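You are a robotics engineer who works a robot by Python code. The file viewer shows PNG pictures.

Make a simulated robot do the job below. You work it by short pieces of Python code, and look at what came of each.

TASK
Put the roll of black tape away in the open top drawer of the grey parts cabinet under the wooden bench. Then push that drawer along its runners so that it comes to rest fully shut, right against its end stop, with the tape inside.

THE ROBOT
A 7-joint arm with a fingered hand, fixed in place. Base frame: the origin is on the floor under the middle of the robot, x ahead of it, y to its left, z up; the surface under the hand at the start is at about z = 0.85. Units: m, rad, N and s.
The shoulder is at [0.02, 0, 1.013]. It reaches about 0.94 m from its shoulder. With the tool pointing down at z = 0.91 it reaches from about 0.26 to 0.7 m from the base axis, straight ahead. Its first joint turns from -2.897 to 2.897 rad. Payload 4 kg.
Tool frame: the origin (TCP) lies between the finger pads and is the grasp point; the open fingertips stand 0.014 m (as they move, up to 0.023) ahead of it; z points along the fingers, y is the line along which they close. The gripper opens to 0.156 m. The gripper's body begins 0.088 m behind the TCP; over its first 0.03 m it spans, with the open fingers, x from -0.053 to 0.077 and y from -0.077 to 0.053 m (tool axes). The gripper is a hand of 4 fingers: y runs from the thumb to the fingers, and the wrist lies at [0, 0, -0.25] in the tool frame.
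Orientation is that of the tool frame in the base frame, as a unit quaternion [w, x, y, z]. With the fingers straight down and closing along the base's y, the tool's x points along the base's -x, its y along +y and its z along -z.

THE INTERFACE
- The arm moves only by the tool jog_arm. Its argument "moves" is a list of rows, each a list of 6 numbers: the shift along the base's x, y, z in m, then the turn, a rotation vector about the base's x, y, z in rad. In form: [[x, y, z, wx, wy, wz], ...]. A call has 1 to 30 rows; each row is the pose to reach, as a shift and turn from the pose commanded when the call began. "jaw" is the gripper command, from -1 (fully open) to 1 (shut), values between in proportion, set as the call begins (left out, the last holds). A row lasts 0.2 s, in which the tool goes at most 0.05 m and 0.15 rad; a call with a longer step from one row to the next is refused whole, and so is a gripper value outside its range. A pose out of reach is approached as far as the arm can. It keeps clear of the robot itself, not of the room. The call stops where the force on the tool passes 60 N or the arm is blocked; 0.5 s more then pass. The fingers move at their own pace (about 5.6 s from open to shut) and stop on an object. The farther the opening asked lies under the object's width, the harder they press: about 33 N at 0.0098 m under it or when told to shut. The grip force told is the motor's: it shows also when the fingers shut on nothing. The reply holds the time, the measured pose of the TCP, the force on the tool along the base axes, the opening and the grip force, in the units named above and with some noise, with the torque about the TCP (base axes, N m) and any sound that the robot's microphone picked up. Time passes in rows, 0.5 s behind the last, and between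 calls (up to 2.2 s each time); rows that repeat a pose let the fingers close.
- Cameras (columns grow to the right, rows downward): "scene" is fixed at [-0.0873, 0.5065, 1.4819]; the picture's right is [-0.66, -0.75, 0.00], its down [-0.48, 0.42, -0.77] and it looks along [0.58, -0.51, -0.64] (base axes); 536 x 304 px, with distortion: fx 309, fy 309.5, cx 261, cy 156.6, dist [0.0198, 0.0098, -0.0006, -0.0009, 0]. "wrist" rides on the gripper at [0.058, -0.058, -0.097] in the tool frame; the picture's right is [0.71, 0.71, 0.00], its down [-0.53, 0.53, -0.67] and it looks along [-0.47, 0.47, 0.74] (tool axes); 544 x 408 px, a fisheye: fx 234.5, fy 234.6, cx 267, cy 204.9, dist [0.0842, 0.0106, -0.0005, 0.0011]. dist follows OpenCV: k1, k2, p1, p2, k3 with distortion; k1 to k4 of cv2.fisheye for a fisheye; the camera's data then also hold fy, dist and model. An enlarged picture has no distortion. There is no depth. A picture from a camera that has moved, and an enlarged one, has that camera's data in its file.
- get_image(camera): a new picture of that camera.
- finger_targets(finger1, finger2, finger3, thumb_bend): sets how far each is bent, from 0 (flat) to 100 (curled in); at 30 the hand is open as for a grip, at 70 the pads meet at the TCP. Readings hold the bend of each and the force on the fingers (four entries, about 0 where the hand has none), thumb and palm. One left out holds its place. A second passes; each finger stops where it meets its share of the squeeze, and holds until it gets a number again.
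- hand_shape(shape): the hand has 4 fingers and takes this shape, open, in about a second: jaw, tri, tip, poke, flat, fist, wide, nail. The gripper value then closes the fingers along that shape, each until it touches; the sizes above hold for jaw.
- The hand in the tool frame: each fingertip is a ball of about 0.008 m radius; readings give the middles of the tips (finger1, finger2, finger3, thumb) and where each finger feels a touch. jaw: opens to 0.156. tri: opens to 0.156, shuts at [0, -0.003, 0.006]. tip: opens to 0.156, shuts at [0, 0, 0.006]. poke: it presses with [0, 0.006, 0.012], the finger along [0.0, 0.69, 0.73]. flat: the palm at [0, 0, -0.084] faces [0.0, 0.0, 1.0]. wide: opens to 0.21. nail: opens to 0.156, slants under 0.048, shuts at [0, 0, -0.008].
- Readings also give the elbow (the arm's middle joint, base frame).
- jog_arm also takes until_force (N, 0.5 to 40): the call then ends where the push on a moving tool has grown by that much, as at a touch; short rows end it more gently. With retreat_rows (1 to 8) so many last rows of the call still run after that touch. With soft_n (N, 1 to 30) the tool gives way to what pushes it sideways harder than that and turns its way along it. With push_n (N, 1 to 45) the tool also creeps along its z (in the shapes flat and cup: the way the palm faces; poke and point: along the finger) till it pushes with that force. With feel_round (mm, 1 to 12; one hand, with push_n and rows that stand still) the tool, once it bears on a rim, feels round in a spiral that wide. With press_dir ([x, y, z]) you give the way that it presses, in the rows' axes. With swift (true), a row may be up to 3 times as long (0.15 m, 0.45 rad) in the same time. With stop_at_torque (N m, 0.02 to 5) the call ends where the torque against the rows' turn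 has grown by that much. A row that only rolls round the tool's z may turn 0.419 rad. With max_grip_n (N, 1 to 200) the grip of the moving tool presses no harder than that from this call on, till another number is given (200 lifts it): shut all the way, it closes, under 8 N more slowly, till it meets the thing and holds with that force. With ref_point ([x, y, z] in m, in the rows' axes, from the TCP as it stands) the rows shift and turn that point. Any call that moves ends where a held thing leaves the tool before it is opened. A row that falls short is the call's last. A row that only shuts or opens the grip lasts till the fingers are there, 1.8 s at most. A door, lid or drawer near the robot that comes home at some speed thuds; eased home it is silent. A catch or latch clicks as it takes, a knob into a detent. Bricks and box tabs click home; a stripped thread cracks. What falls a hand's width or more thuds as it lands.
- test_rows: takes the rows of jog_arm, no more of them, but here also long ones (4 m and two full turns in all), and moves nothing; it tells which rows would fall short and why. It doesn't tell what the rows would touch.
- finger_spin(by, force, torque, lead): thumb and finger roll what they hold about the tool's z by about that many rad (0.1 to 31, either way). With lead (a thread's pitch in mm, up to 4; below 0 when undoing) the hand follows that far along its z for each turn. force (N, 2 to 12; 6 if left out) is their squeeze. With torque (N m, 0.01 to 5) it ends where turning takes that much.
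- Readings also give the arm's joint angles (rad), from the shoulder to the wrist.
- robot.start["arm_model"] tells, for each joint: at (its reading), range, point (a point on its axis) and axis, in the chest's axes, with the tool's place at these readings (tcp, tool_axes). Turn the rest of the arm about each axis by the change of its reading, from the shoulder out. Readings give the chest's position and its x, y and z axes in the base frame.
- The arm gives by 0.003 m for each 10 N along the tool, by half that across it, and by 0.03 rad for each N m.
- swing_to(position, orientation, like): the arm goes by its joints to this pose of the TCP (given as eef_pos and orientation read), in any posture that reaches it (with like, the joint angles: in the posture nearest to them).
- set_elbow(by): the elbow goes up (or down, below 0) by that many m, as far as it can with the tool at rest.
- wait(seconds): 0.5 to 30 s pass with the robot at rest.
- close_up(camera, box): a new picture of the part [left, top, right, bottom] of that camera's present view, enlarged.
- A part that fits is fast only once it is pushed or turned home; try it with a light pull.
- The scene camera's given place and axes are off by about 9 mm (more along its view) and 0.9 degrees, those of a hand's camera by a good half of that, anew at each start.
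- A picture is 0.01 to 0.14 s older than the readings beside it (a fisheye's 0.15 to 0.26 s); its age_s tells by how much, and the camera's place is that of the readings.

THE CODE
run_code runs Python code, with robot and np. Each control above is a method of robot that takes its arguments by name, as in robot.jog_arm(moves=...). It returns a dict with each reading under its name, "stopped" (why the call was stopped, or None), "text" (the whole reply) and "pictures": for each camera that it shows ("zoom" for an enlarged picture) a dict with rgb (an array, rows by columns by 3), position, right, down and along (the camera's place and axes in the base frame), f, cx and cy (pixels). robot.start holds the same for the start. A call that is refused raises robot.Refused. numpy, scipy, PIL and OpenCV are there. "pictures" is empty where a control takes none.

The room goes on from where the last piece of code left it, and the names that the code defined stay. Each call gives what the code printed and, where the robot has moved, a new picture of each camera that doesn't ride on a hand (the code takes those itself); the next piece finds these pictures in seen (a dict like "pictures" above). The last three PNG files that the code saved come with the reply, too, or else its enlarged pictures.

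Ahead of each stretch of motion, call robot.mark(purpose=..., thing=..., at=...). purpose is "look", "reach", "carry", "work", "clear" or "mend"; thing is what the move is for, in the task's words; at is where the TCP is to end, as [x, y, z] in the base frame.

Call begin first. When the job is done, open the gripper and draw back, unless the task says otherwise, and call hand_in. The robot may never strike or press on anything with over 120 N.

Request:
begin()

```text
The code runs in /workdir/runs/start0.
clock: 0.0
eef_pos: [0.3758, -0.3049, 1.1461]
orientation: [-0.001, -0.001, 1.0, -0.001]
ft_force: [0.2, 0.0, 0.0]
torque: [-0.01, 0.01, -0.01]
gripper_width: 0.1555
grasp_force: 0.1
shape: jaw
bend: [30.0, 30.0, 30.0, 30.0]
finger forces: [0.0, 0.0, 0.0, 0.0, 0.0, 0.0]
fingertips: [[0.086, 0.0, 0.0052], [0.0003, 0.0858, 0.006], [-0.086, 0.0002, 0.0059], [0.0001, -0.0854, 0.0057]]
joint angles: [-0.204, 0.656, -1.59, 1.241, -2.456, -1.84, 0.394]
elbow: [0.224, 0.0045, 1.2727]
chest position: [-0.0003, 0.0004, 1.0141]
chest axes: [[1.0, 0.0004, 0.0], [-0.0004, 1.0, 0.0], [0.0, 0.0, 1.0]]
at 0 s; pictures: scene
```

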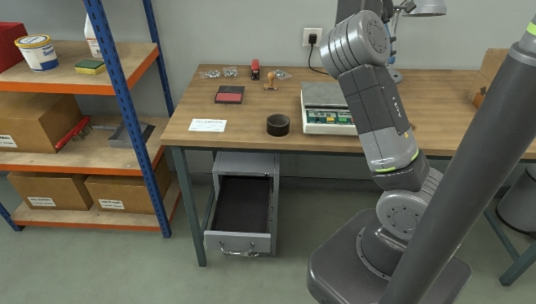

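```python
import json
print(robot.start.keys())
print(robot.start['arm_model'])
p=robot.start['pictures']['scene']
print({k:v for k,v in p.items() if k!='rgb'})
from PIL import Image
def save(p,name,scale=1):
    im=Image.fromarray(np.asarray(p['rgb']).astype(np.uint8))
    if scale!=1: im=im.resize((int(im.width*scale),int(im.height*scale)),Image.LANCZOS)
    im.save(name)
save(p,'s0.png',2.5)
z1=robot.close_up(camera='scene',box=[180,140,310,270]); print(z1['text']); 
z2=robot.close_up(camera='scene',box=[230,85,330,160]); print(z2['text'])
for n,z in (('z1',z1),('z2',z2)):
    q=z['pictures']['zoom']; print({k:v for k,v in q.items() if k!='rgb'}, q['rgb'].shape); save(q,n+'.png')
```

```text
dict_keys(['stopped', 'text', 'clock', 'eef_pos', 'orientation', 'ft_force', 'torque', 'gripper_width', 'grasp_force', 'shape', 'bend', 'finger forces', 'fingertips', 'joint angles', 'elbow', 'chest position', 'chest axes', 'pictures', 'arm_model'])
{'at': [-0.20385, 0.65642, -1.58965, 1.24128, -2.45568, -1.83993, 0.39444], 'range': [[-2.86234, 2.86234], [-1.46608, 2.05949], [-2.56563, 2.56563], [0.03491, 2.56563], [-2.86234, 2.86234], [-2.00713, 0.95993], [-3.00197, 3.00197]], 'point': [[0.02, 0.0, -0.1647], [0.02, 0.0, 0.0], [0.0784, 0.0121, 0.0774], [0.2216, 0.0036, 0.2584], [0.2837, -0.0839, 0.3174], [0.3756, -0.3042, 0.3836], [0.3756, -0.3043, 0.3136]], 'axis': [[0.0, 0.0, -1.0], [-0.2024, 0.9793, 0.0], [0.5976, 0.1235, 0.7922], [0.7795, 0.1418, -0.6101], [0.3709, -0.8894, 0.2672], [-0.9229, -0.385, -0.0003], [0.0008, -0.0012, -1.0]], 'slides': [False, False, False, False, False, False, False], 'tcp': [0.3758, -0.3045, 0.1333], 'tool_axes': [[-1.0, -0.0008, -0.0008], [-0.0008, 1.0, -0.0012], [0.0008, -0.0012, -1.0]]}
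{'position': array([-0.0873,  0.5065,  1.4819]), 'right': array([-0.658, -0.753,  0.   ]), 'down': array([-0.4784,  0.418 , -0.7723]), 'along': array([ 0.5815, -0.5082, -0.6353]), 'f': 309.0, 'cx': 261.0, 'cy': 156.6, 'fy': 309.5, 'dist': array([ 0.0198,  0.0098, -0.0006, -0.0009,  0.    ]), 'model': 'radial', 'age_s': 0.086}
2.37 times; it has an f, cx and cy of its own
4.09 times; it has an f, cx and cy of its own
{'position': array([-0.0873,  0.5065,  1.4819]), 'right': array([-0.658, -0.753,  0.   ]), 'down': array([-0.4784,  0.418 , -0.7723]), 'along': array([ 0.5815, -0.5082, -0.6353]), 'f': 730.9, 'cx': 305.5, 'cy': 39.1, 'age_s': 0.086} (306, 536, 3)
{'position': array([-0.0873,  0.5065,  1.4819]), 'right': array([-0.658, -0.753,  0.   ]), 'down': array([-0.4784,  0.418 , -0.7723]), 'along': array([ 0.5815, -0.5082, -0.6353]), 'f': 1265.3, 'cx': 190.1, 'cy': 292.1, 'age_s': 0.086} (306, 536, 3)
at 0 s; pictures: s0.png, z1.png, z2.png
```

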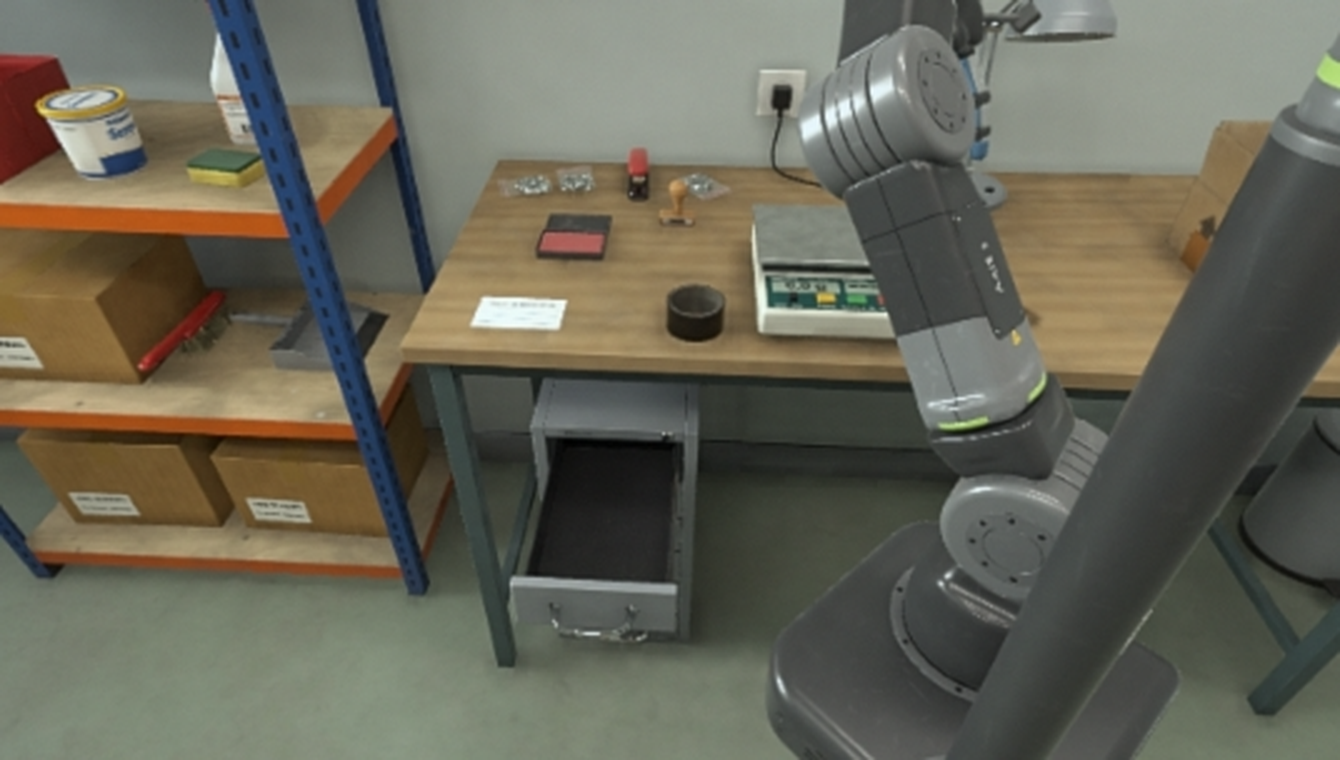

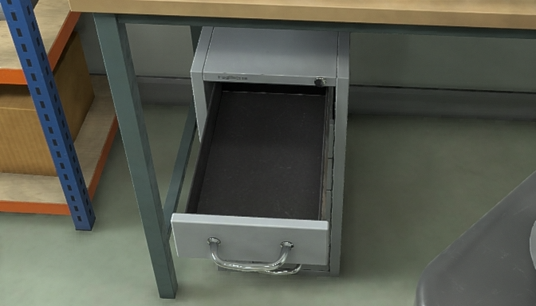

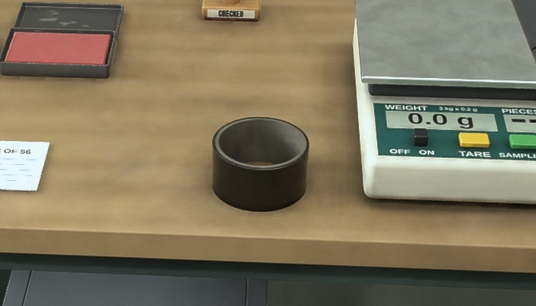

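```python
import cv2
def ray(p,u,v):
    f=p['f']; fy=p.get('fy',f)
    K=np.array([[f,0,p['cx']],[0,fy,p['cy']],[0,0,1.]])
    pt=np.array([[[u,v]]],float)
    if p.get('model')=='fisheye':
        n=cv2.fisheye.undistortPoints(pt,K,np.array(p['dist'],float)[:4])[0,0]
    elif 'dist' in p:
        n=cv2.undistortPoints(pt,K,np.array(p['dist'],float))[0,0]
    else: n=[(u-p['cx'])/f,(v-p['cy'])/fy]
    d=n[0]*np.array(p['right'])+n[1]*np.array(p['down'])+np.array(p['along'])
    return np.array(p['position']),d/np.linalg.norm(d)
def onz(p,u,v,z):
    o,d=ray(p,u,v); return o+d*(z-o[2])/d[2]
def proj(p,X):
    X=np.atleast_2d(np.array(X,float))-np.array(p['position'])
    C=np.stack([X@np.array(p['right']),X@np.array(p['down']),X@np.array(p['along'])],1)
    f=p['f']; fy=p.get('fy',f)
    K=np.array([[f,0,p['cx']],[0,fy,p['cy']],[0,0,1.]])
    if p.get('model')=='fisheye':
        return cv2.fisheye.projectPoints(C[None],np.zeros(3),np.zeros(3),K,np.array(p['dist'],float)[:4])[0][0]
    return cv2.projectPoints(C,np.zeros(3),np.zeros(3),K,np.array(p.get('dist',np.zeros(5)),float))[0][:,0]
np.set_printoptions(precision=4,suppress=True)
S0=robot.start['pictures']['scene']; Z1=z1['pictures']['zoom']; Z2=z2['pictures']['zoom']
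print('bench corner',onz(S0,402/2.5,347/2.5,.85),onz(S0,900/2.5,367/2.5,.85),onz(S0,1120/2.5,375/2.5,.85),onz(S0,498/2.5,161/2.5,.85))
print('leg foot',onz(S0,506/2.5,666/2.5,0), 'cab foot',onz(Z1,338,275,0))
print('tape front bottom',onz(Z2,259,211,.85))
for z in (.88,.89,.9): print(z,onz(Z2,212,143,z),onz(Z2,309,143,z),onz(Z2,260,117,z),onz(Z2,260,170,z))
w=robot.get_image(camera='wrist'); W0=w['pictures']['wrist']; print({k:v for k,v in W0.items() if k!='rgb'}); save(W0,'w0.png',2)
z3=robot.close_up(camera='scene',box=[195,215,290,268]); Z3=z3['pictures']['zoom']; save(Z3,'z3.png',2)
z4=robot.close_up(camera='scene',box=[200,143,295,196]); Z4=z4['pictures']['zoom']; save(Z4,'z4.png',2)
```

```text
bench corner [0.7911 0.1978 0.85  ] [ 0.312 -0.282  0.85 ] [ 0.1128 -0.4831  0.85  ] [ 1.2425 -0.244   0.85  ]
leg foot [0.788  0.1506 0.    ] cab foot [ 0.5792 -0.175   0.    ]
tape front bottom [ 0.5344 -0.1148  0.85  ]
0.88 [ 0.6055 -0.1244  0.88  ] [ 0.5497 -0.1882  0.88  ] [ 0.6091 -0.1856  0.88  ] [ 0.5474 -0.1269  0.88  ]
0.89 [ 0.594  -0.1139  0.89  ] [ 0.5391 -0.1767  0.89  ] [ 0.5975 -0.1741  0.89  ] [ 0.5368 -0.1164  0.89  ]
0.9 [ 0.5825 -0.1034  0.9   ] [ 0.5285 -0.1651  0.9   ] [ 0.5859 -0.1626  0.9   ] [ 0.5263 -0.1059  0.9   ]
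{'position': array([ 0.3162, -0.3618,  1.2428]), 'right': array([-0.7074,  0.7068, -0.0014]), 'down': array([0.5257, 0.5275, 0.6674]), 'along': array([ 0.4725,  0.4713, -0.7447]), 'f': 234.5, 'cx': 267.0, 'cy': 204.9, 'fy': 234.6, 'dist': array([ 0.0842,  0.0106, -0.0005,  0.0011]), 'model': 'fisheye', 'age_s': 0.223}
at 0 s; pictures: w0.png, z3.png, z4.png
```

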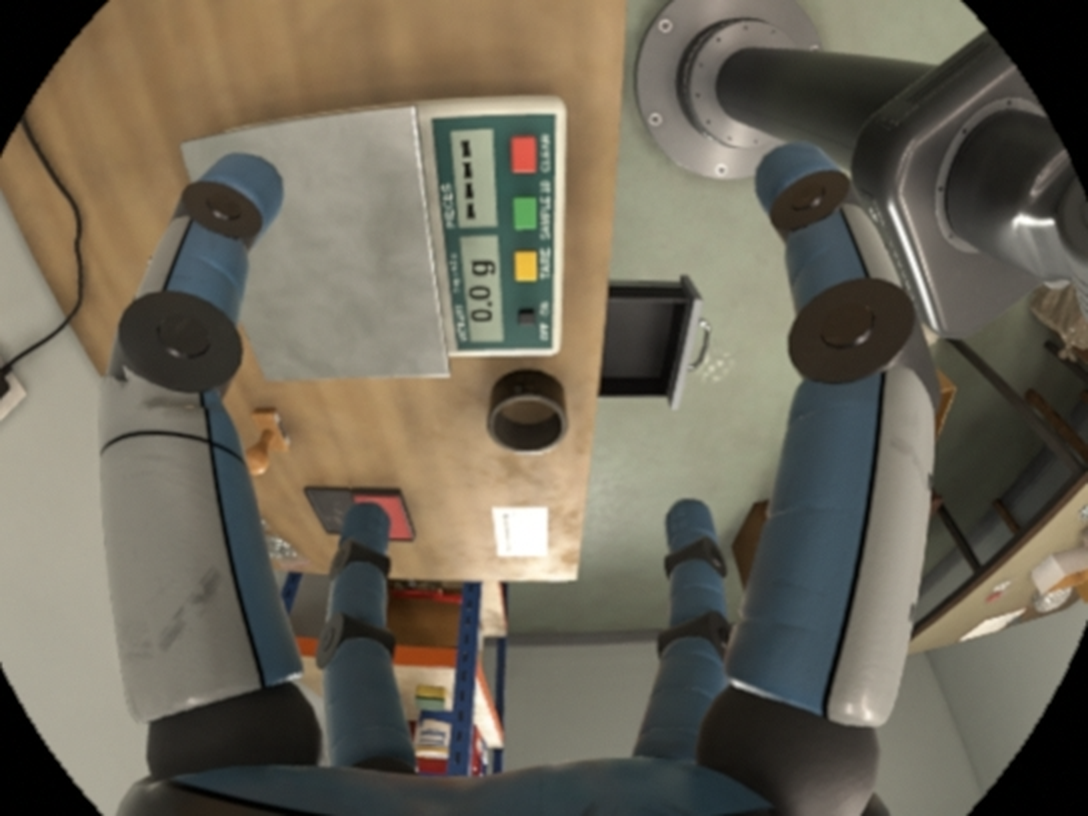

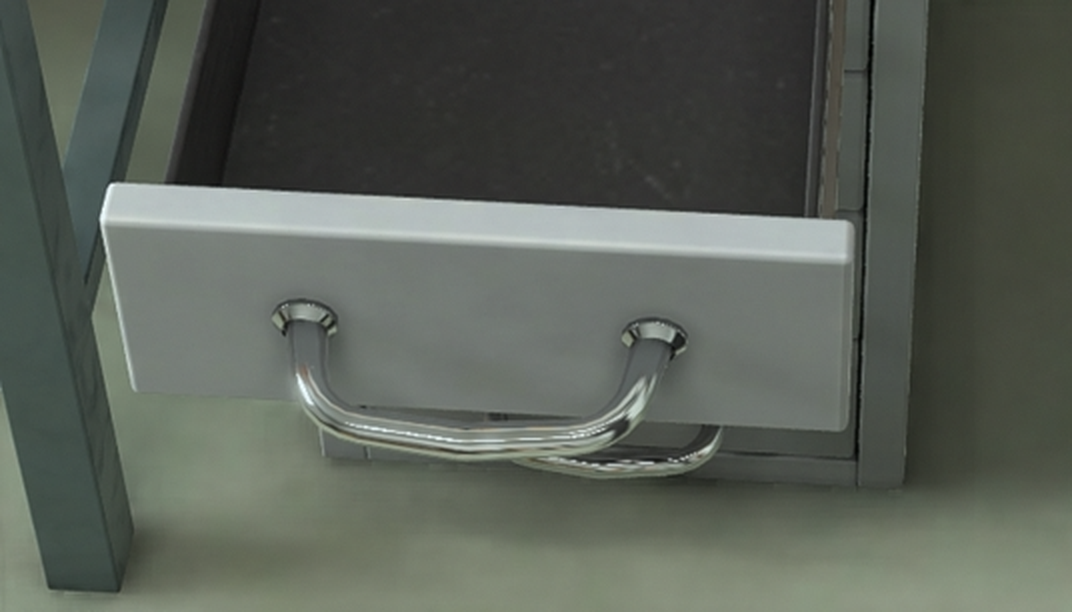

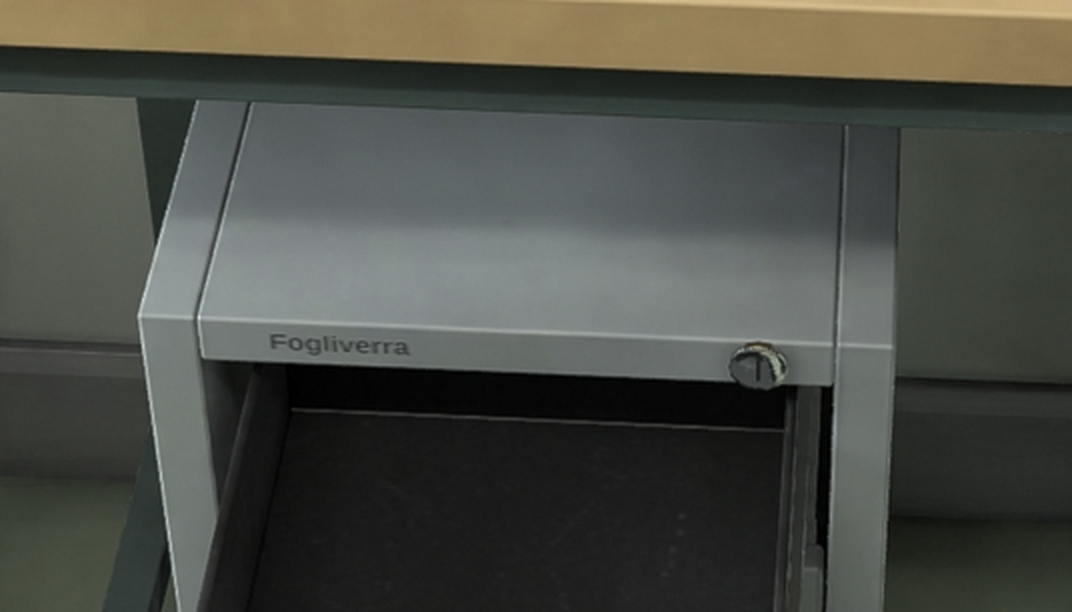

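```python
a=robot.close_up(camera='wrist',box=[290,130,370,210]); A=a['pictures']['zoom']; save(A,'a.png',2);print({k:v for k,v in A.items() if k!='rgb'},A['rgb'].shape)
b=robot.close_up(camera='wrist',box=[225,165,315,240]); B=b['pictures']['zoom']; save(B,'b.png',2);print({k:v for k,v in B.items() if k!='rgb'})
c=robot.close_up(camera='scene',box=[245,100,320,150]); C=c['pictures']['zoom']; save(C,'c.png',2);print({k:v for k,v in C.items() if k!='rgb'})
```

```text
{'position': array([ 0.3162, -0.3618,  1.2428]), 'right': array([-0.7074,  0.7068, -0.0014]), 'down': array([0.5257, 0.5275, 0.6674]), 'along': array([ 0.4725,  0.4713, -0.7447]), 'f': 1447.6, 'cx': -142.3, 'cy': 504.7, 'age_s': 0.223} (544, 544, 3)
{'position': array([ 0.3162, -0.3618,  1.2428]), 'right': array([-0.7074,  0.7068, -0.0014]), 'down': array([0.5257, 0.5275, 0.6674]), 'along': array([ 0.4725,  0.4713, -0.7447]), 'f': 1393.7, 'cx': 253.3, 'cy': 286.8, 'age_s': 0.223}
{'position': array([-0.0873,  0.5065,  1.4819]), 'right': array([-0.658, -0.753,  0.   ]), 'down': array([-0.4784,  0.418 , -0.7723]), 'along': array([ 0.5815, -0.5082, -0.6353]), 'f': 1897.9, 'cx': 135.8, 'cy': 346.7, 'age_s': 0.086}
at 0 s; pictures: a.png, b.png, c.png
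```

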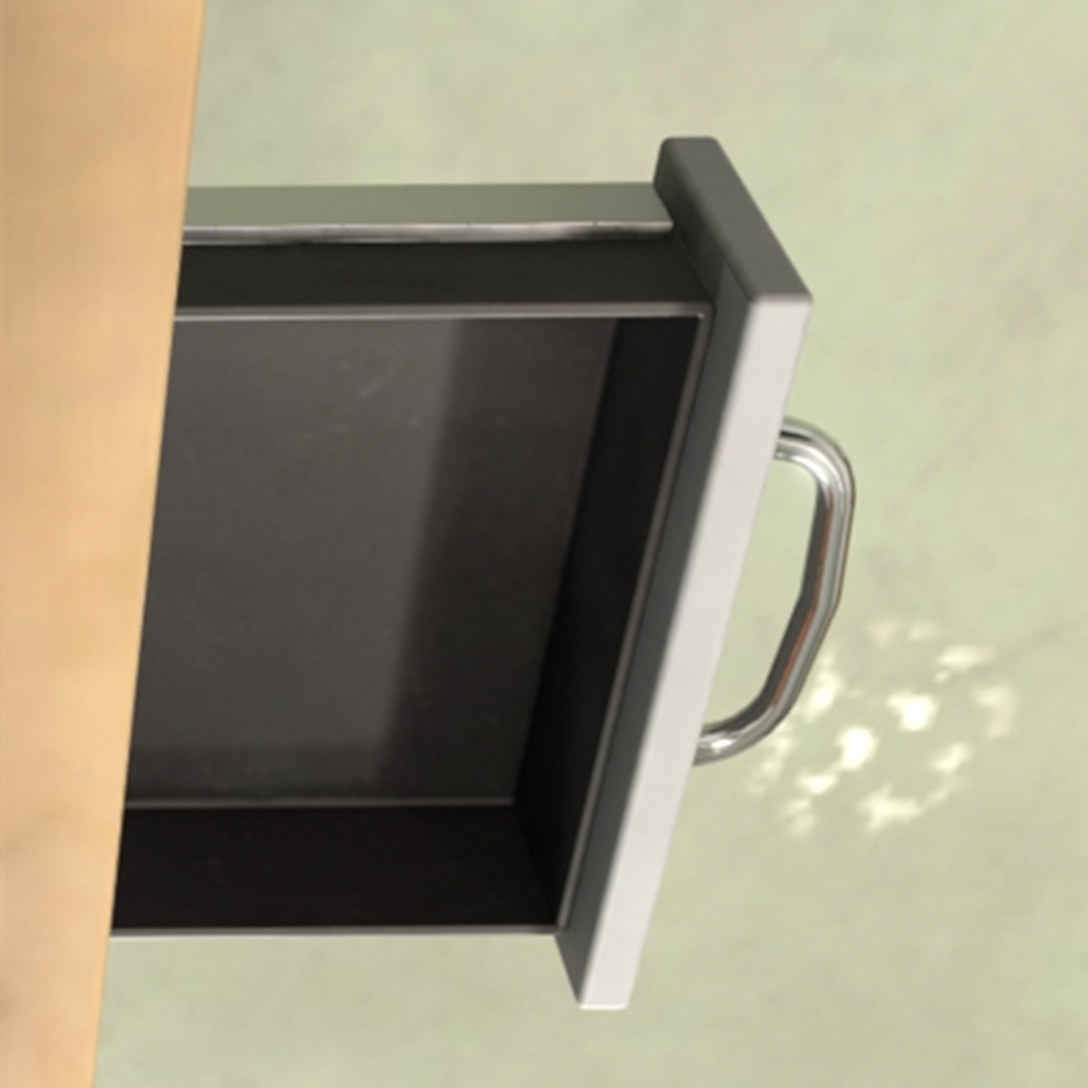

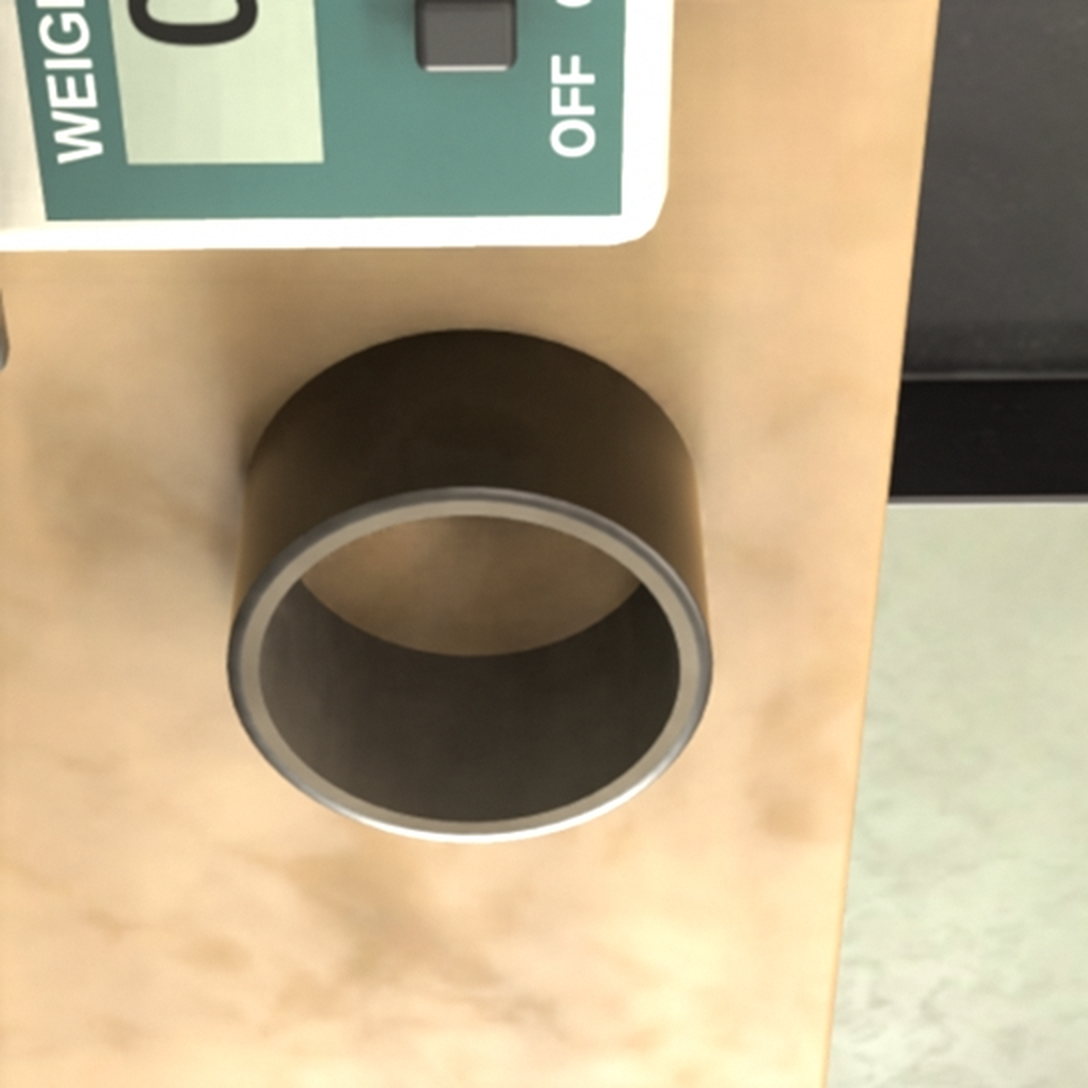

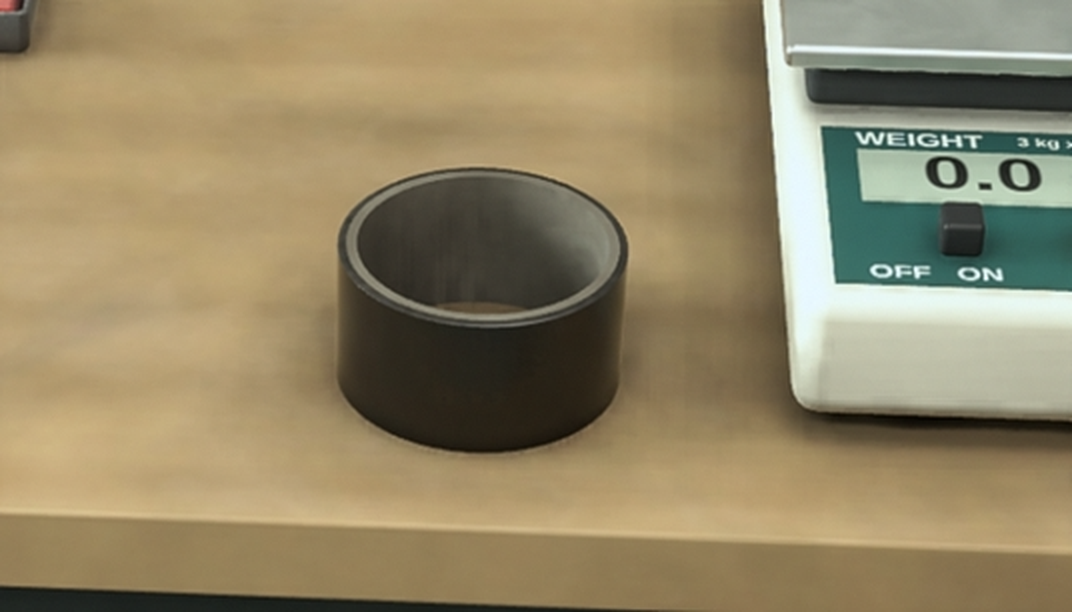

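```python
def tri(*obs):
    M=np.zeros((3,3));b=np.zeros(3);R=[]
    for p,u,v in obs:
        o,d=ray(p,u,v);P=np.eye(3)-np.outer(d,d);M+=P;b+=P@o;R.append((o,P))
    X=np.linalg.solve(M,b)
    return X,[round(float(np.linalg.norm(P@(X-o))),4) for o,P in R]
U=np.array([1,1,0])/2**.5; N=np.array([1,-1,0])/2**.5; Zv=np.array([0,0,1.])
def un(X): return np.array([X@U,X@N,X[2]])
def show(n,*obs):
    X,e=tri(*obs);print(n,X,'un',un(X),e);return X
FL=show('front top left outer',(Z3,102/2,221/2),(A,628/2,1007/2))
FR=show('front top right outer',(Z3,852/2,262/2),(A,811/2,298/2))
show('front top left inner',(Z3,109/2,183/2),(A,580/2,1007/2))
show('front top right inner',(Z3,853/2,222/2),(A,750/2,298/2))
show('front bot right outer',(Z3,847/2,431/2),(A,716/2,137/2))
show('tape top centre',(C,483/2,246/2),(B,470/2,665/2))
show('scale green corner',(C,835/2,282/2),(B,621/2,214/2))
show('scale green corner2',(C,821/2,126/2),(B,47/2,220/2))
show('lcd corner',(C,861/2,201/2),(B,324/2,162/2))
show('bench corner',(S0,402/2.5,347/2.5),(W0,577/2,579/2))
for z in (.895,.9,.905):
    print(z,[onz(B,u/2,v/2,z) for u,v in((228,665),(713,665),(470,487),(470,843))])
print(onz(B,470/2,329/2,.85))
print('edge',[un(onz(B,u/2,v/2,.85)) for u,v in((938,0),(830,1088))], un(onz(W0,577/2,579/2,.85)))
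print('edge scene',[un(onz(C,u/2,v/2,.85)) for u,v in((0,512),(1072,552))])
```

```text
front top left outer [0.5273 0.2268 0.6098] un [0.5333 0.2125 0.6098] [0.0003, 0.0003]
front top right outer [0.3691 0.0647 0.6062] un [0.3067 0.2153 0.6062] [0.0, 0.0]
front top left inner [0.5377 0.2174 0.6095] un [0.5339 0.2265 0.6095] [0.0, 0.0]
front top right inner [0.3797 0.0545 0.6059] un [0.307  0.2299 0.6059] [0.0, 0.0]
front bot right outer [0.3693 0.0644 0.518 ] un [0.3067 0.2156 0.518 ] [0.0002, 0.0002]
tape top centre [ 0.5541 -0.1339  0.9   ] un [0.2971 0.4864 0.9   ] [0.001, 0.001]
scale green corner [ 0.4694 -0.1864  0.907 ] un [0.2001 0.4637 0.907 ] [0.0013, 0.0013]
scale green corner2 [ 0.5287 -0.2449  0.9069] un [0.2007 0.547  0.9069] [0.0007, 0.0007]
lcd corner [ 0.4931 -0.2231  0.9069] un [0.1909 0.5064 0.9069] [0.001, 0.001]
bench corner [0.7775 0.2029 0.8613] un [0.6932 0.4063 0.8613] [0.0012, 0.0012]
0.895 [array([ 0.5859, -0.1607,  0.895 ]), array([ 0.5266, -0.1016,  0.895 ]), array([ 0.5277, -0.1593,  0.895 ]), array([ 0.5885, -0.0995,  0.895 ])]
0.9 [array([ 0.582 , -0.1635,  0.9   ]), array([ 0.5236, -0.1053,  0.9   ]), array([ 0.5247, -0.1622,  0.9   ]), array([ 0.5846, -0.1033,  0.9   ])]
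0.905 [array([ 0.5782, -0.1664,  0.905 ]), array([ 0.5206, -0.109 ,  0.905 ]), array([ 0.5216, -0.1651,  0.905 ]), array([ 0.5807, -0.107 ,  0.905 ])]
[ 0.5292 -0.1585  0.85  ]
edge [array([0.1966, 0.411 , 0.85  ]), array([0.4762, 0.4065, 0.85  ])] [0.7172 0.4045 0.85  ]
edge scene [array([0.4287, 0.4207, 0.85  ]), array([0.1329, 0.4222, 0.85  ])]
at 0 s; pictures: none, as the robot has not moved
```

```python
def onp(p,u,v,ax,val):
    o,d=ray(p,u,v); return o+d*(val-o@ax)/(d@ax)
# inner front wall plane n ~0.232
for nm,(u,v) in dict(rim_r=(703,316),rim_l=(559,927),floor_l=(513,802)).items(): print(nm,un(onp(A,u/2,v/2,N,0.2325 if 'r'==nm[-1] else 0.2295)))
zr=0.585
print('rim lines',[un(onz(A,u/2,v/2,zr)) for u,v in((703,316),(175,322),(559,927),(112,929))])
print('floor line',[un(onz(A,u/2,v/2,.527)) for u,v in((513,802),(126,805))])
# cabinet front
print('cab foot R',un(onz(Z3,905/2,487/2,0)),'cab foot L',un(onz(Z3,325/2,458/2,0)))
for z in (.62,.63,.64): print(z,un(onz(Z4,139/2,317/2,z)),un(onz(Z4,893/2,347/2,z)),un(onz(Z4,198/2,319/2,z)),un(onz(Z4,835/2,344/2,z)))
for z in (.52,.53): print('floor back',z,un(onz(Z4,290/2,408/2,z)),un(onz(Z4,783/2,431/2,z)))
show('handle mid',(Z3,470/2,443/2),(A,822/2,608/2))
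print('handle roots',un(onp(Z3,305/2,318/2,N,.213)),un(onp(Z3,655/2,338/2,N,.215)))
z5=robot.close_up(camera='scene',box=[245,165,295,260]); Z5=z5['pictures']['zoom']; save(Z5,'z5.png',2)
```

```text
rim_r [0.3228 0.2325 0.5855]
rim_l [0.5236 0.2295 0.5854]
floor_l [0.5266 0.2295 0.521 ]
rim lines [array([0.3231, 0.2323, 0.585 ]), array([0.3249, 0.3647, 0.585 ]), array([0.5239, 0.2293, 0.585 ]), array([0.5249, 0.3621, 0.585 ])]
floor line [array([0.522 , 0.2316, 0.527 ]), array([0.5233, 0.3521, 0.527 ])]
cab foot R [0.2829 0.5281 0.    ] cab foot L [0.5624 0.5251 0.    ]
0.62 [0.5627 0.5214 0.62  ] [0.2849 0.5237 0.62  ] [0.5408 0.5218 0.62  ] [0.3061 0.5239 0.62  ]
0.63 [0.5596 0.5105 0.63  ] [0.2851 0.5128 0.63  ] [0.538  0.5109 0.63  ] [0.306 0.513 0.63 ]
0.64 [0.5565 0.4996 0.64  ] [0.2852 0.5018 0.64  ] [0.5351 0.5    0.64  ] [0.3059 0.502  0.64  ]
floor back 0.52 [0.5232 0.581  0.52  ] [0.3261 0.581  0.52  ]
floor back 0.53 [0.5208 0.5706 0.53  ] [0.3258 0.5706 0.53  ]
handle mid [0.4184 0.1752 0.5682] un [0.4198 0.172  0.5682] [0.0019, 0.0019]
handle roots [0.4749 0.213  0.5652] [0.3666 0.215  0.5624]
at 0 s; pictures: z5.png
```

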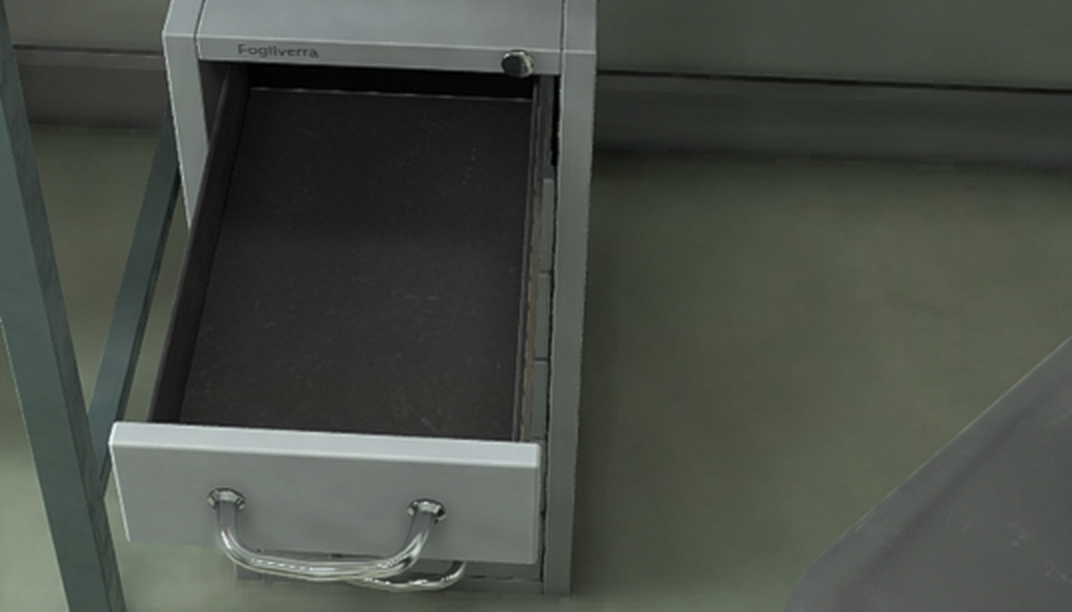

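```python
from scipy.spatial.transform import Rotation as Rot
from scipy.interpolate import CubicSpline, PchipInterpolator
def W(u,n,z): return u*U+n*N+z*Zv
R0=Rot.from_quat([0,1,0,0])
cmd={'p':np.array(robot.start['eef_pos'],float),'R':R0}
def rows_from(P,Rs):
    return [list(map(float,np.r_[p-cmd['p'],(R*cmd['R'].inv()).as_rotvec()])) for p,R in zip(P,Rs)]
def bez(ctrl,t):
    c=[np.array(x,float) for x in ctrl]
    while len(c)>1: c=[(1-t)*a+t*b for a,b in zip(c[:-1],c[1:])]
    return c[0]
def ease(n):
    t=np.arange(1,n+1)/n; return 0.35*t+0.65*(0.5-0.5*np.cos(np.pi*t))
def brief(r):
    print('stopped:',r['stopped'])
    for k in ('clock','eef_pos','orientation','ft_force','torque','gripper_width','grasp_force','bend','finger forces','fingertips','joint angles','elbow'): print(' ',k,r.get(k))
    print('  un',un(np.array(r['eef_pos'])))
def go(P,Rs,**kw):
    r=robot.jog_arm(moves=rows_from(P,Rs),**kw)
    if r['stopped'] is None: cmd['p']=np.array(P[-1]); cmd['R']=Rs[-1]
    else:
        cmd['p']=np.array(r['eef_pos'],float); q=r['orientation']; cmd['R']=Rot.from_quat([q[1],q[2],q[3],q[0]])
    print(r['text']); print('un',un(np.array(r['eef_pos']))); return r
# check the whole plan first
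tilt=lambda a: Rot.from_rotvec(-U*np.radians(a))*R0
plan=[(W(.297,.486,.97),R0),(W(.297,.486,.887),R0),(W(.297,.486,.95),R0),(W(.424,.305,.93),R0),(W(.424,.305,.56),R0),(W(.424,.30,.66),R0),(W(.42,.12,.65),tilt(30)),(W(.42,.13,.55),tilt(45)),(W(.42,.47,.55),tilt(45))]
print(robot.test_rows(moves=rows_from(*zip(*plan)))['text'])
T=np.array([0.5538,-0.1337,0.965])
ctrl=[cmd['p'],cmd['p']*0.4+T*0.6+[0,0,0.08],T+[0,0,0.09],T]
P=[bez(ctrl,t) for t in ease(11)]
print(np.linalg.norm(np.diff([cmd['p']]+P,axis=0),axis=1))
robot.mark(purpose='reach',thing='roll of black tape',at=[0.554,-0.134,0.887])
r=go(P,[R0]*len(P),jaw=-0.55)
w=robot.get_image(camera='wrist'); W1=w['pictures']['wrist']; save(W1,'w1.png',2)
```

```text
would fall short: row 8 (row 8: the arm would meet the robot's body; short by 0.056 m and 0.14 rad; another posture of the arm reaches the last pose)
fingertips at the last pose, as now bent (base frame): [[0.559, -0.051, 0.503], [0.645, 0.035, 0.503], [0.706, -0.025, 0.589], [0.62, -0.111, 0.589]]
[0.0201 0.0303 0.0379 0.0419 0.0422 0.0394 0.0347 0.0294 0.024  0.0183
 0.012 ]
clock: 2.8
eef_pos: [0.5526, -0.1326, 0.9645]
orientation: [-0.001, -0.001, 1.0, -0.001]
ft_force: [-0.1, 0.1, -0.2]
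torque: [-0.01, -0.02, -0.03]
gripper_width: 0.1209
grasp_force: 0.0
shape: jaw
bend: [39.0, 39.0, 39.0, 39.0]
finger forces: [0.0, 0.0, 0.0, 0.1, 0.0, 0.1]
fingertips: [[0.0678, 0.0, 0.0068], [0.0012, 0.0672, 0.0069], [-0.0687, 0.0007, 0.0078], [-0.0003, -0.069, 0.0075]]
joint angles: [-0.52, 0.965, -1.415, 1.351, -2.194, -1.571, 0.787]
elbow: [0.275, 0.1029, 1.1961]
joints allow a turn about the tool's z of: [2.269, -4.014]
chest position: [-0.0003, 0.0004, 1.0141]
chest axes: [[1.0, 0.0, 0.0], [0.0, 1.0, 0.0], [0.0, 0.0, 1.0]]
un [0.297  0.4845 0.9645]
at 3 s; pictures: scene, w1.png
```

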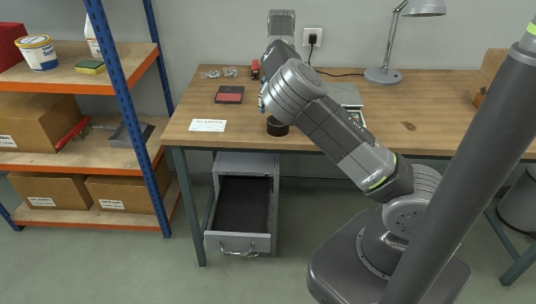

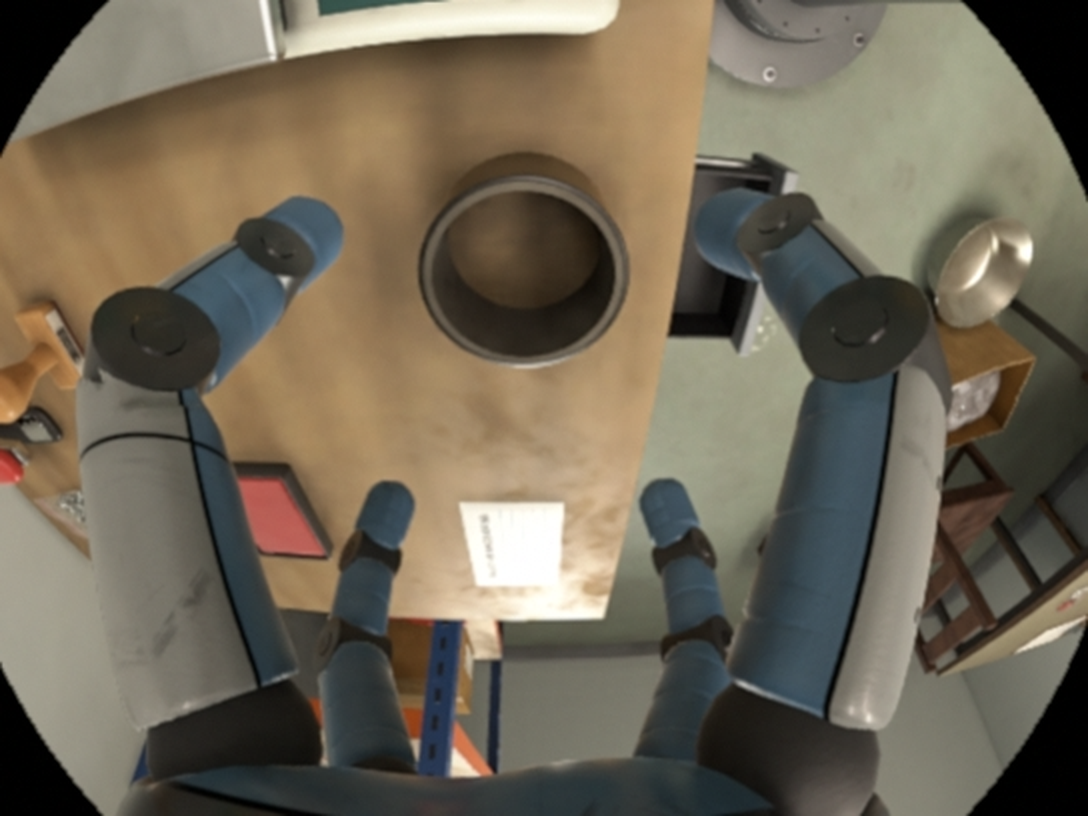

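```python
pts=np.array([onz(W1,u/2,v/2,.9) for u,v in((418,270),(629,270),(524,175),(524,367))]); print([un(x) for x in pts])
show('tape',(W1,524/2,270/2),(B,470/2,665/2),(C,483/2,246/2))
print('edge',[un(onz(W1,u/2,v/2,.85)) for u,v in((713,10),(694,170),(667,338),(605,618))])
print('tips proj',proj(W1,[np.array(r['eef_pos'])+R0.apply(t) for t in r['fingertips']])*2)
show('FL outer',(Z3,102/2,221/2),(W1,750/2,355/2))
base=[(W(.297,.486,.887),R0),(W(.297,.486,.95),R0),(W(.424,.305,.93),R0),(W(.424,.305,.56),R0),(W(.424,.30,.66),R0)]
for a in (30,35,40,45):
  for yaw in (0,15,30):
    for uu in (.42,.44):
      Rp=Rot.from_rotvec(Zv*np.radians(yaw))*tilt(a)
      plan=base+[(W(uu,.14,.65),Rp),(W(uu,.135,.55),Rp),(W(uu,.47,.55),Rp)]
      print(a,yaw,uu,robot.test_rows(moves=rows_from(*zip(*plan)))['text'].split('\n')[0])
```

```text
[array([0.2892, 0.5286, 0.9   ]), array([0.2892, 0.4493, 0.9   ]), array([0.2545, 0.4884, 0.9   ]), array([0.3351, 0.4891, 0.9   ])]
tape [ 0.5534 -0.1362  0.8989] un [0.295  0.4876 0.8989] [0.0043, 0.0021, 0.003]
edge [array([0.1942, 0.4152, 0.85  ]), array([0.2613, 0.414 , 0.85  ]), array([0.3518, 0.4122, 0.85  ]), array([0.7144, 0.405 , 0.85  ])]
tips proj [[740.6357 223.2836]
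 [669.5614 484.0838]
 [402.1558 485.8319]
 [327.5123 218.5626]]
FL outer [0.529  0.225  0.6051] un [0.5332 0.215  0.6051] [0.0011, 0.0011]
30 0 0.42 every row is in reach
30 0 0.44 every row is in reach
30 15 0.42 every row is in reach
30 15 0.44 every row is in reach
30 30 0.42 every row is in reach
30 30 0.44 every row is in reach
35 0 0.42 every row is in reach
35 0 0.44 every row is in reach
35 15 0.42 every row is in reach
35 15 0.44 every row is in reach
35 30 0.42 every row is in reach
35 30 0.44 every row is in reach
40 0 0.42 would fall short: row 6 (row 6: the arm would meet the robot's body; short by 0.011 m and 0.052 rad; another posture of the arm reaches the last pose)
40 0 0.44 would fall short: row 6 (row 6: the arm would meet the robot's body; short by 0.011 m and 0.052 rad; another posture of the arm reaches the last pose)
40 15 0.42 would fall short: row 6, 7 (row 6: the arm would meet the robot's body; short by 0.011 m and 0.052 rad; another posture of the arm reaches the last pose)
40 15 0.44 would fall short: row 6 (row 6: the arm would meet the robot's body; short by 0.009 m and 0.035 rad; another posture of the arm reaches the last pose)
40 30 0.42 every row is in reach
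40 30 0.44 every row is in reach
45 0 0.42 would fall short: row 6, 7 (row 6: the arm would meet the robot's body; short by 0.027 m and 0.14 rad; another posture of the arm reaches the last pose)
45 0 0.44 would fall short: row 6, 7 (row 6: the arm would meet the robot's body; short by 0.018 m and 0.087 rad; another posture of the arm reaches the last pose)
45 15 0.42 would fall short: row 6, 7, 8 (row 6: the arm would meet the robot's body; short by 0.027 m and 0.14 rad; another posture of the arm reaches the last pose)
45 15 0.44 would fall short: row 6, 7 (row 6: the arm would meet the robot's body; short by 0.027 m and 0.14 rad; another posture of the arm reaches the last pose)
45 30 0.42 every row is in reach
45 30 0.44 every row is in reach
at 3 s; pictures: scene
```

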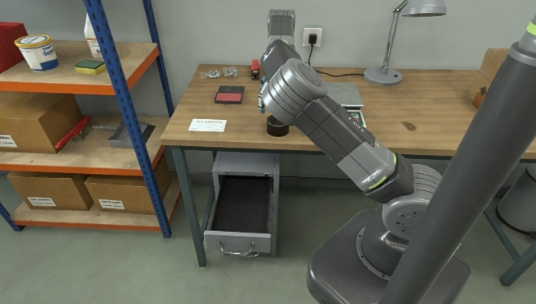

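```python
G=W(.295,.4865,.883)
P=[cmd['p']+(G-cmd['p'])*t for t in ease(5)]
robot.mark(purpose='reach',thing='roll of black tape',at=list(map(float,G)))
r=go(P,[R0]*5,jaw=-0.4)
if r['stopped'] is None:
    r=go([G],[R0],jaw=1,max_grip_n=15)
w=robot.get_image(camera='wrist'); W2=w['pictures']['wrist']; save(W2,'w2.png',2)
```

```text
clock: 4.2
eef_pos: [0.5527, -0.1343, 0.883]
orientation: [-0.001, -0.001, 1.0, -0.001]
ft_force: [0.1, -0.4, -0.4]
torque: [0.02, -0.01, -0.03]
gripper_width: 0.1075
grasp_force: 0.1
shape: jaw
bend: [42.0, 42.0, 42.0, 43.0]
finger forces: [0.0, 0.0, 0.1, 0.0, 0.0, 0.0]
fingertips: [[0.0619, -0.0008, 0.0074], [0.0002, 0.0616, 0.0068], [-0.0618, 0.0002, 0.0069], [-0.0003, -0.0624, 0.0074]]
joint angles: [-0.529, 1.045, -1.333, 1.47, -2.124, -1.419, 0.735]
elbow: [0.2829, 0.1127, 1.1688]
joints allow a turn about the tool's z of: [2.269, -4.014]
chest position: [-0.0003, 0.0004, 1.0141]
chest axes: [[1.0, 0.0, 0.0], [0.0, 1.0, 0.0], [0.0, 0.0, 1.0]]
un [0.2959 0.4858 0.883 ]
clock: 6.3
eef_pos: [0.5526, -0.1344, 0.883]
orientation: [-0.001, -0.001, 1.0, -0.001]
ft_force: [-0.4, 0.4, 0.2]
mean force: [-0.17, 0.11, 0.04]
torque: [0.01, -0.01, 0.02]
gripper_width: 0.0771
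grasp_force: 14.4
shape: jaw
bend: [50.0, 51.0, 51.0, 50.0]
finger forces: [13.8, 13.6, 13.7, 0.0, 13.7, 0.0]
fingertips: [[0.0464, 0.0001, 0.0061], [-0.0003, 0.0446, 0.0065], [-0.0452, 0.001, 0.0056], [0.0004, -0.0478, 0.0056]]
touch: [[0.0406, -0.001, 0.0066], [0.0014, 0.0397, 0.0061], [-0.0402, -0.0001, 0.006], [0.0001, -0.0424, 0.0064]]
joint angles: [-0.529, 1.045, -1.335, 1.47, -2.124, -1.417, 0.735]
elbow: [0.2829, 0.1127, 1.1688]
joints allow a turn about the tool's z of: [2.269, -4.014]
chest position: [-0.0003, 0.0004, 1.0141]
chest axes: [[1.0, 0.0, 0.0], [0.0, 1.0, 0.0], [0.0, 0.0, 1.0]]
un [0.2957 0.4858 0.883 ]
at 6 s; pictures: scene, w2.png
```

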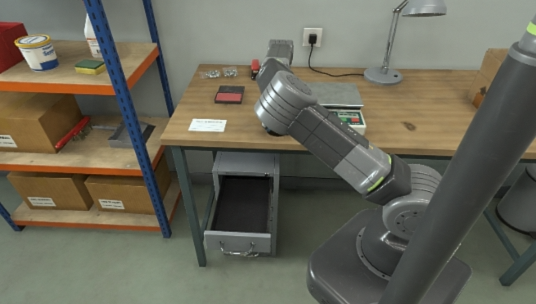

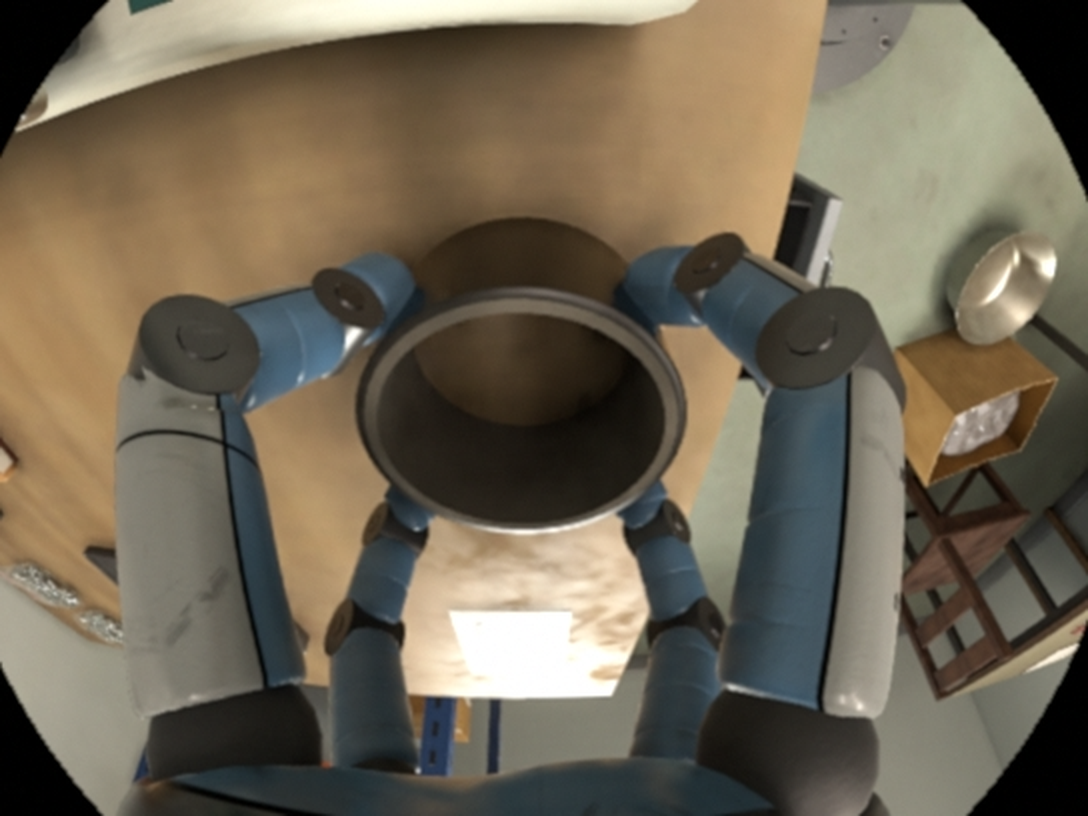

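```python
def smooth_path(ways,n,rad=0.05):
    # polyline with rounded corners, resampled by arc length with ease
    ways=[np.array(x,float) for x in ways]; pts=[ways[0]]
    rads=rad if hasattr(rad,'__len__') else [rad]*(len(ways)-2)
    for a,b,c,rd in zip(ways[:-2],ways[1:-1],ways[2:],rads):
        la=np.linalg.norm(b-a); lc=np.linalg.norm(c-b)
        p0=b+(a-b)/la*min(rd,la*(0.85 if a is ways[0] else .5)); p2=b+(c-b)/lc*min(rd,lc*(0.85 if c is ways[-1] else .5))
        pts+= [bez([p0,b,p2],t) for t in np.linspace(0,1,20)]
    pts.append(ways[-1]); pts=np.array(pts)
    s=np.r_[0,np.cumsum(np.linalg.norm(np.diff(pts,axis=0),axis=1))]
    v=np.minimum(1,np.minimum(np.arange(1,n+1),np.arange(n,0,-1))/3.0); q=np.cumsum(v)/v.sum()*s[-1]
    return [np.array([np.interp(x,s,pts[:,k]) for k in range(3)]) for x in q]
P=smooth_path([cmd['p'],W(.297,.484,.935),W(.424,.318,.935),W(.424,.318,.66)],17,0.055)
print(np.array([un(p) for p in P]),np.linalg.norm(np.diff([cmd['p']]+P,axis=0),axis=1).max())
t=robot.test_rows(moves=rows_from(P,[R0]*len(P)))['text'];print(t)
if t.startswith('every'):
    robot.mark(purpose='carry',thing='roll of black tape',at=list(map(float,W(.424,.32,.557))))
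    r=go(P,[R0]*len(P))
    w=robot.get_image(camera='wrist'); W3=w['pictures']['wrist']; save(W3,'w3.png',2)
    z=robot.close_up(camera='scene',box=[170,120,320,270]); Z6=z['pictures']['zoom']; save(Z6,'z6.png',2)
```

```text
[[0.2955 0.4859 0.894 ]
 [0.2998 0.4804 0.9148]
 [0.3163 0.4588 0.9325]
 [0.3364 0.4326 0.935 ]
 [0.3565 0.4062 0.935 ]
 [0.3767 0.3798 0.935 ]
 [0.3969 0.3535 0.9344]
 [0.4152 0.3295 0.9219]
 [0.4235 0.3187 0.8924]
 [0.424  0.318  0.8592]
 [0.424  0.318  0.826 ]
 [0.424  0.318  0.7928]
 [0.424  0.318  0.7596]
 [0.424  0.318  0.7264]
 [0.424  0.318  0.6932]
 [0.424  0.318  0.6711]
 [0.424  0.318  0.66  ]] 0.03320781424497654
every row is in reach
fingertips at the last pose, as now bent (base frame): [[0.479, 0.075, 0.654], [0.525, 0.12, 0.654], [0.57, 0.075, 0.654], [0.525, 0.028, 0.654]]
clock: 10.2
eef_pos: [0.5232, 0.0756, 0.6604]
orientation: [-0.001, -0.001, 1.0, -0.001]
ft_force: [-0.3, 0.6, -0.5]
torque: [0.02, 0.01, 0.02]
gripper_width: 0.0771
grasp_force: 14.9
shape: jaw
bend: [50.0, 51.0, 51.0, 50.0]
finger forces: [13.8, 14.0, 13.8, 0.1, 13.7, 0.0]
fingertips: [[0.0464, 0.0001, 0.0061], [-0.0003, 0.0446, 0.0065], [-0.0452, 0.001, 0.0056], [0.0004, -0.0478, 0.0056]]
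touch: [[0.041, 0.0006, 0.0059], [0.0001, 0.0402, 0.0056], [-0.0403, 0.0006, 0.0055], [-0.0006, -0.0423, 0.0058]]
joint angles: [-0.929, 1.326, -1.089, 1.667, -1.798, -1.08, 0.948]
elbow: [0.241, 0.237, 1.0765]
joints allow a turn about the tool's z of: [1.92, -4.538]
chest position: [-0.0003, 0.0004, 1.0141]
chest axes: [[1.0, 0.0, 0.0], [0.0, 1.0, 0.0], [0.0, 0.0, 1.0]]
un [0.4234 0.3165 0.6604]
at 10 s; pictures: scene, w3.png, z6.png
```

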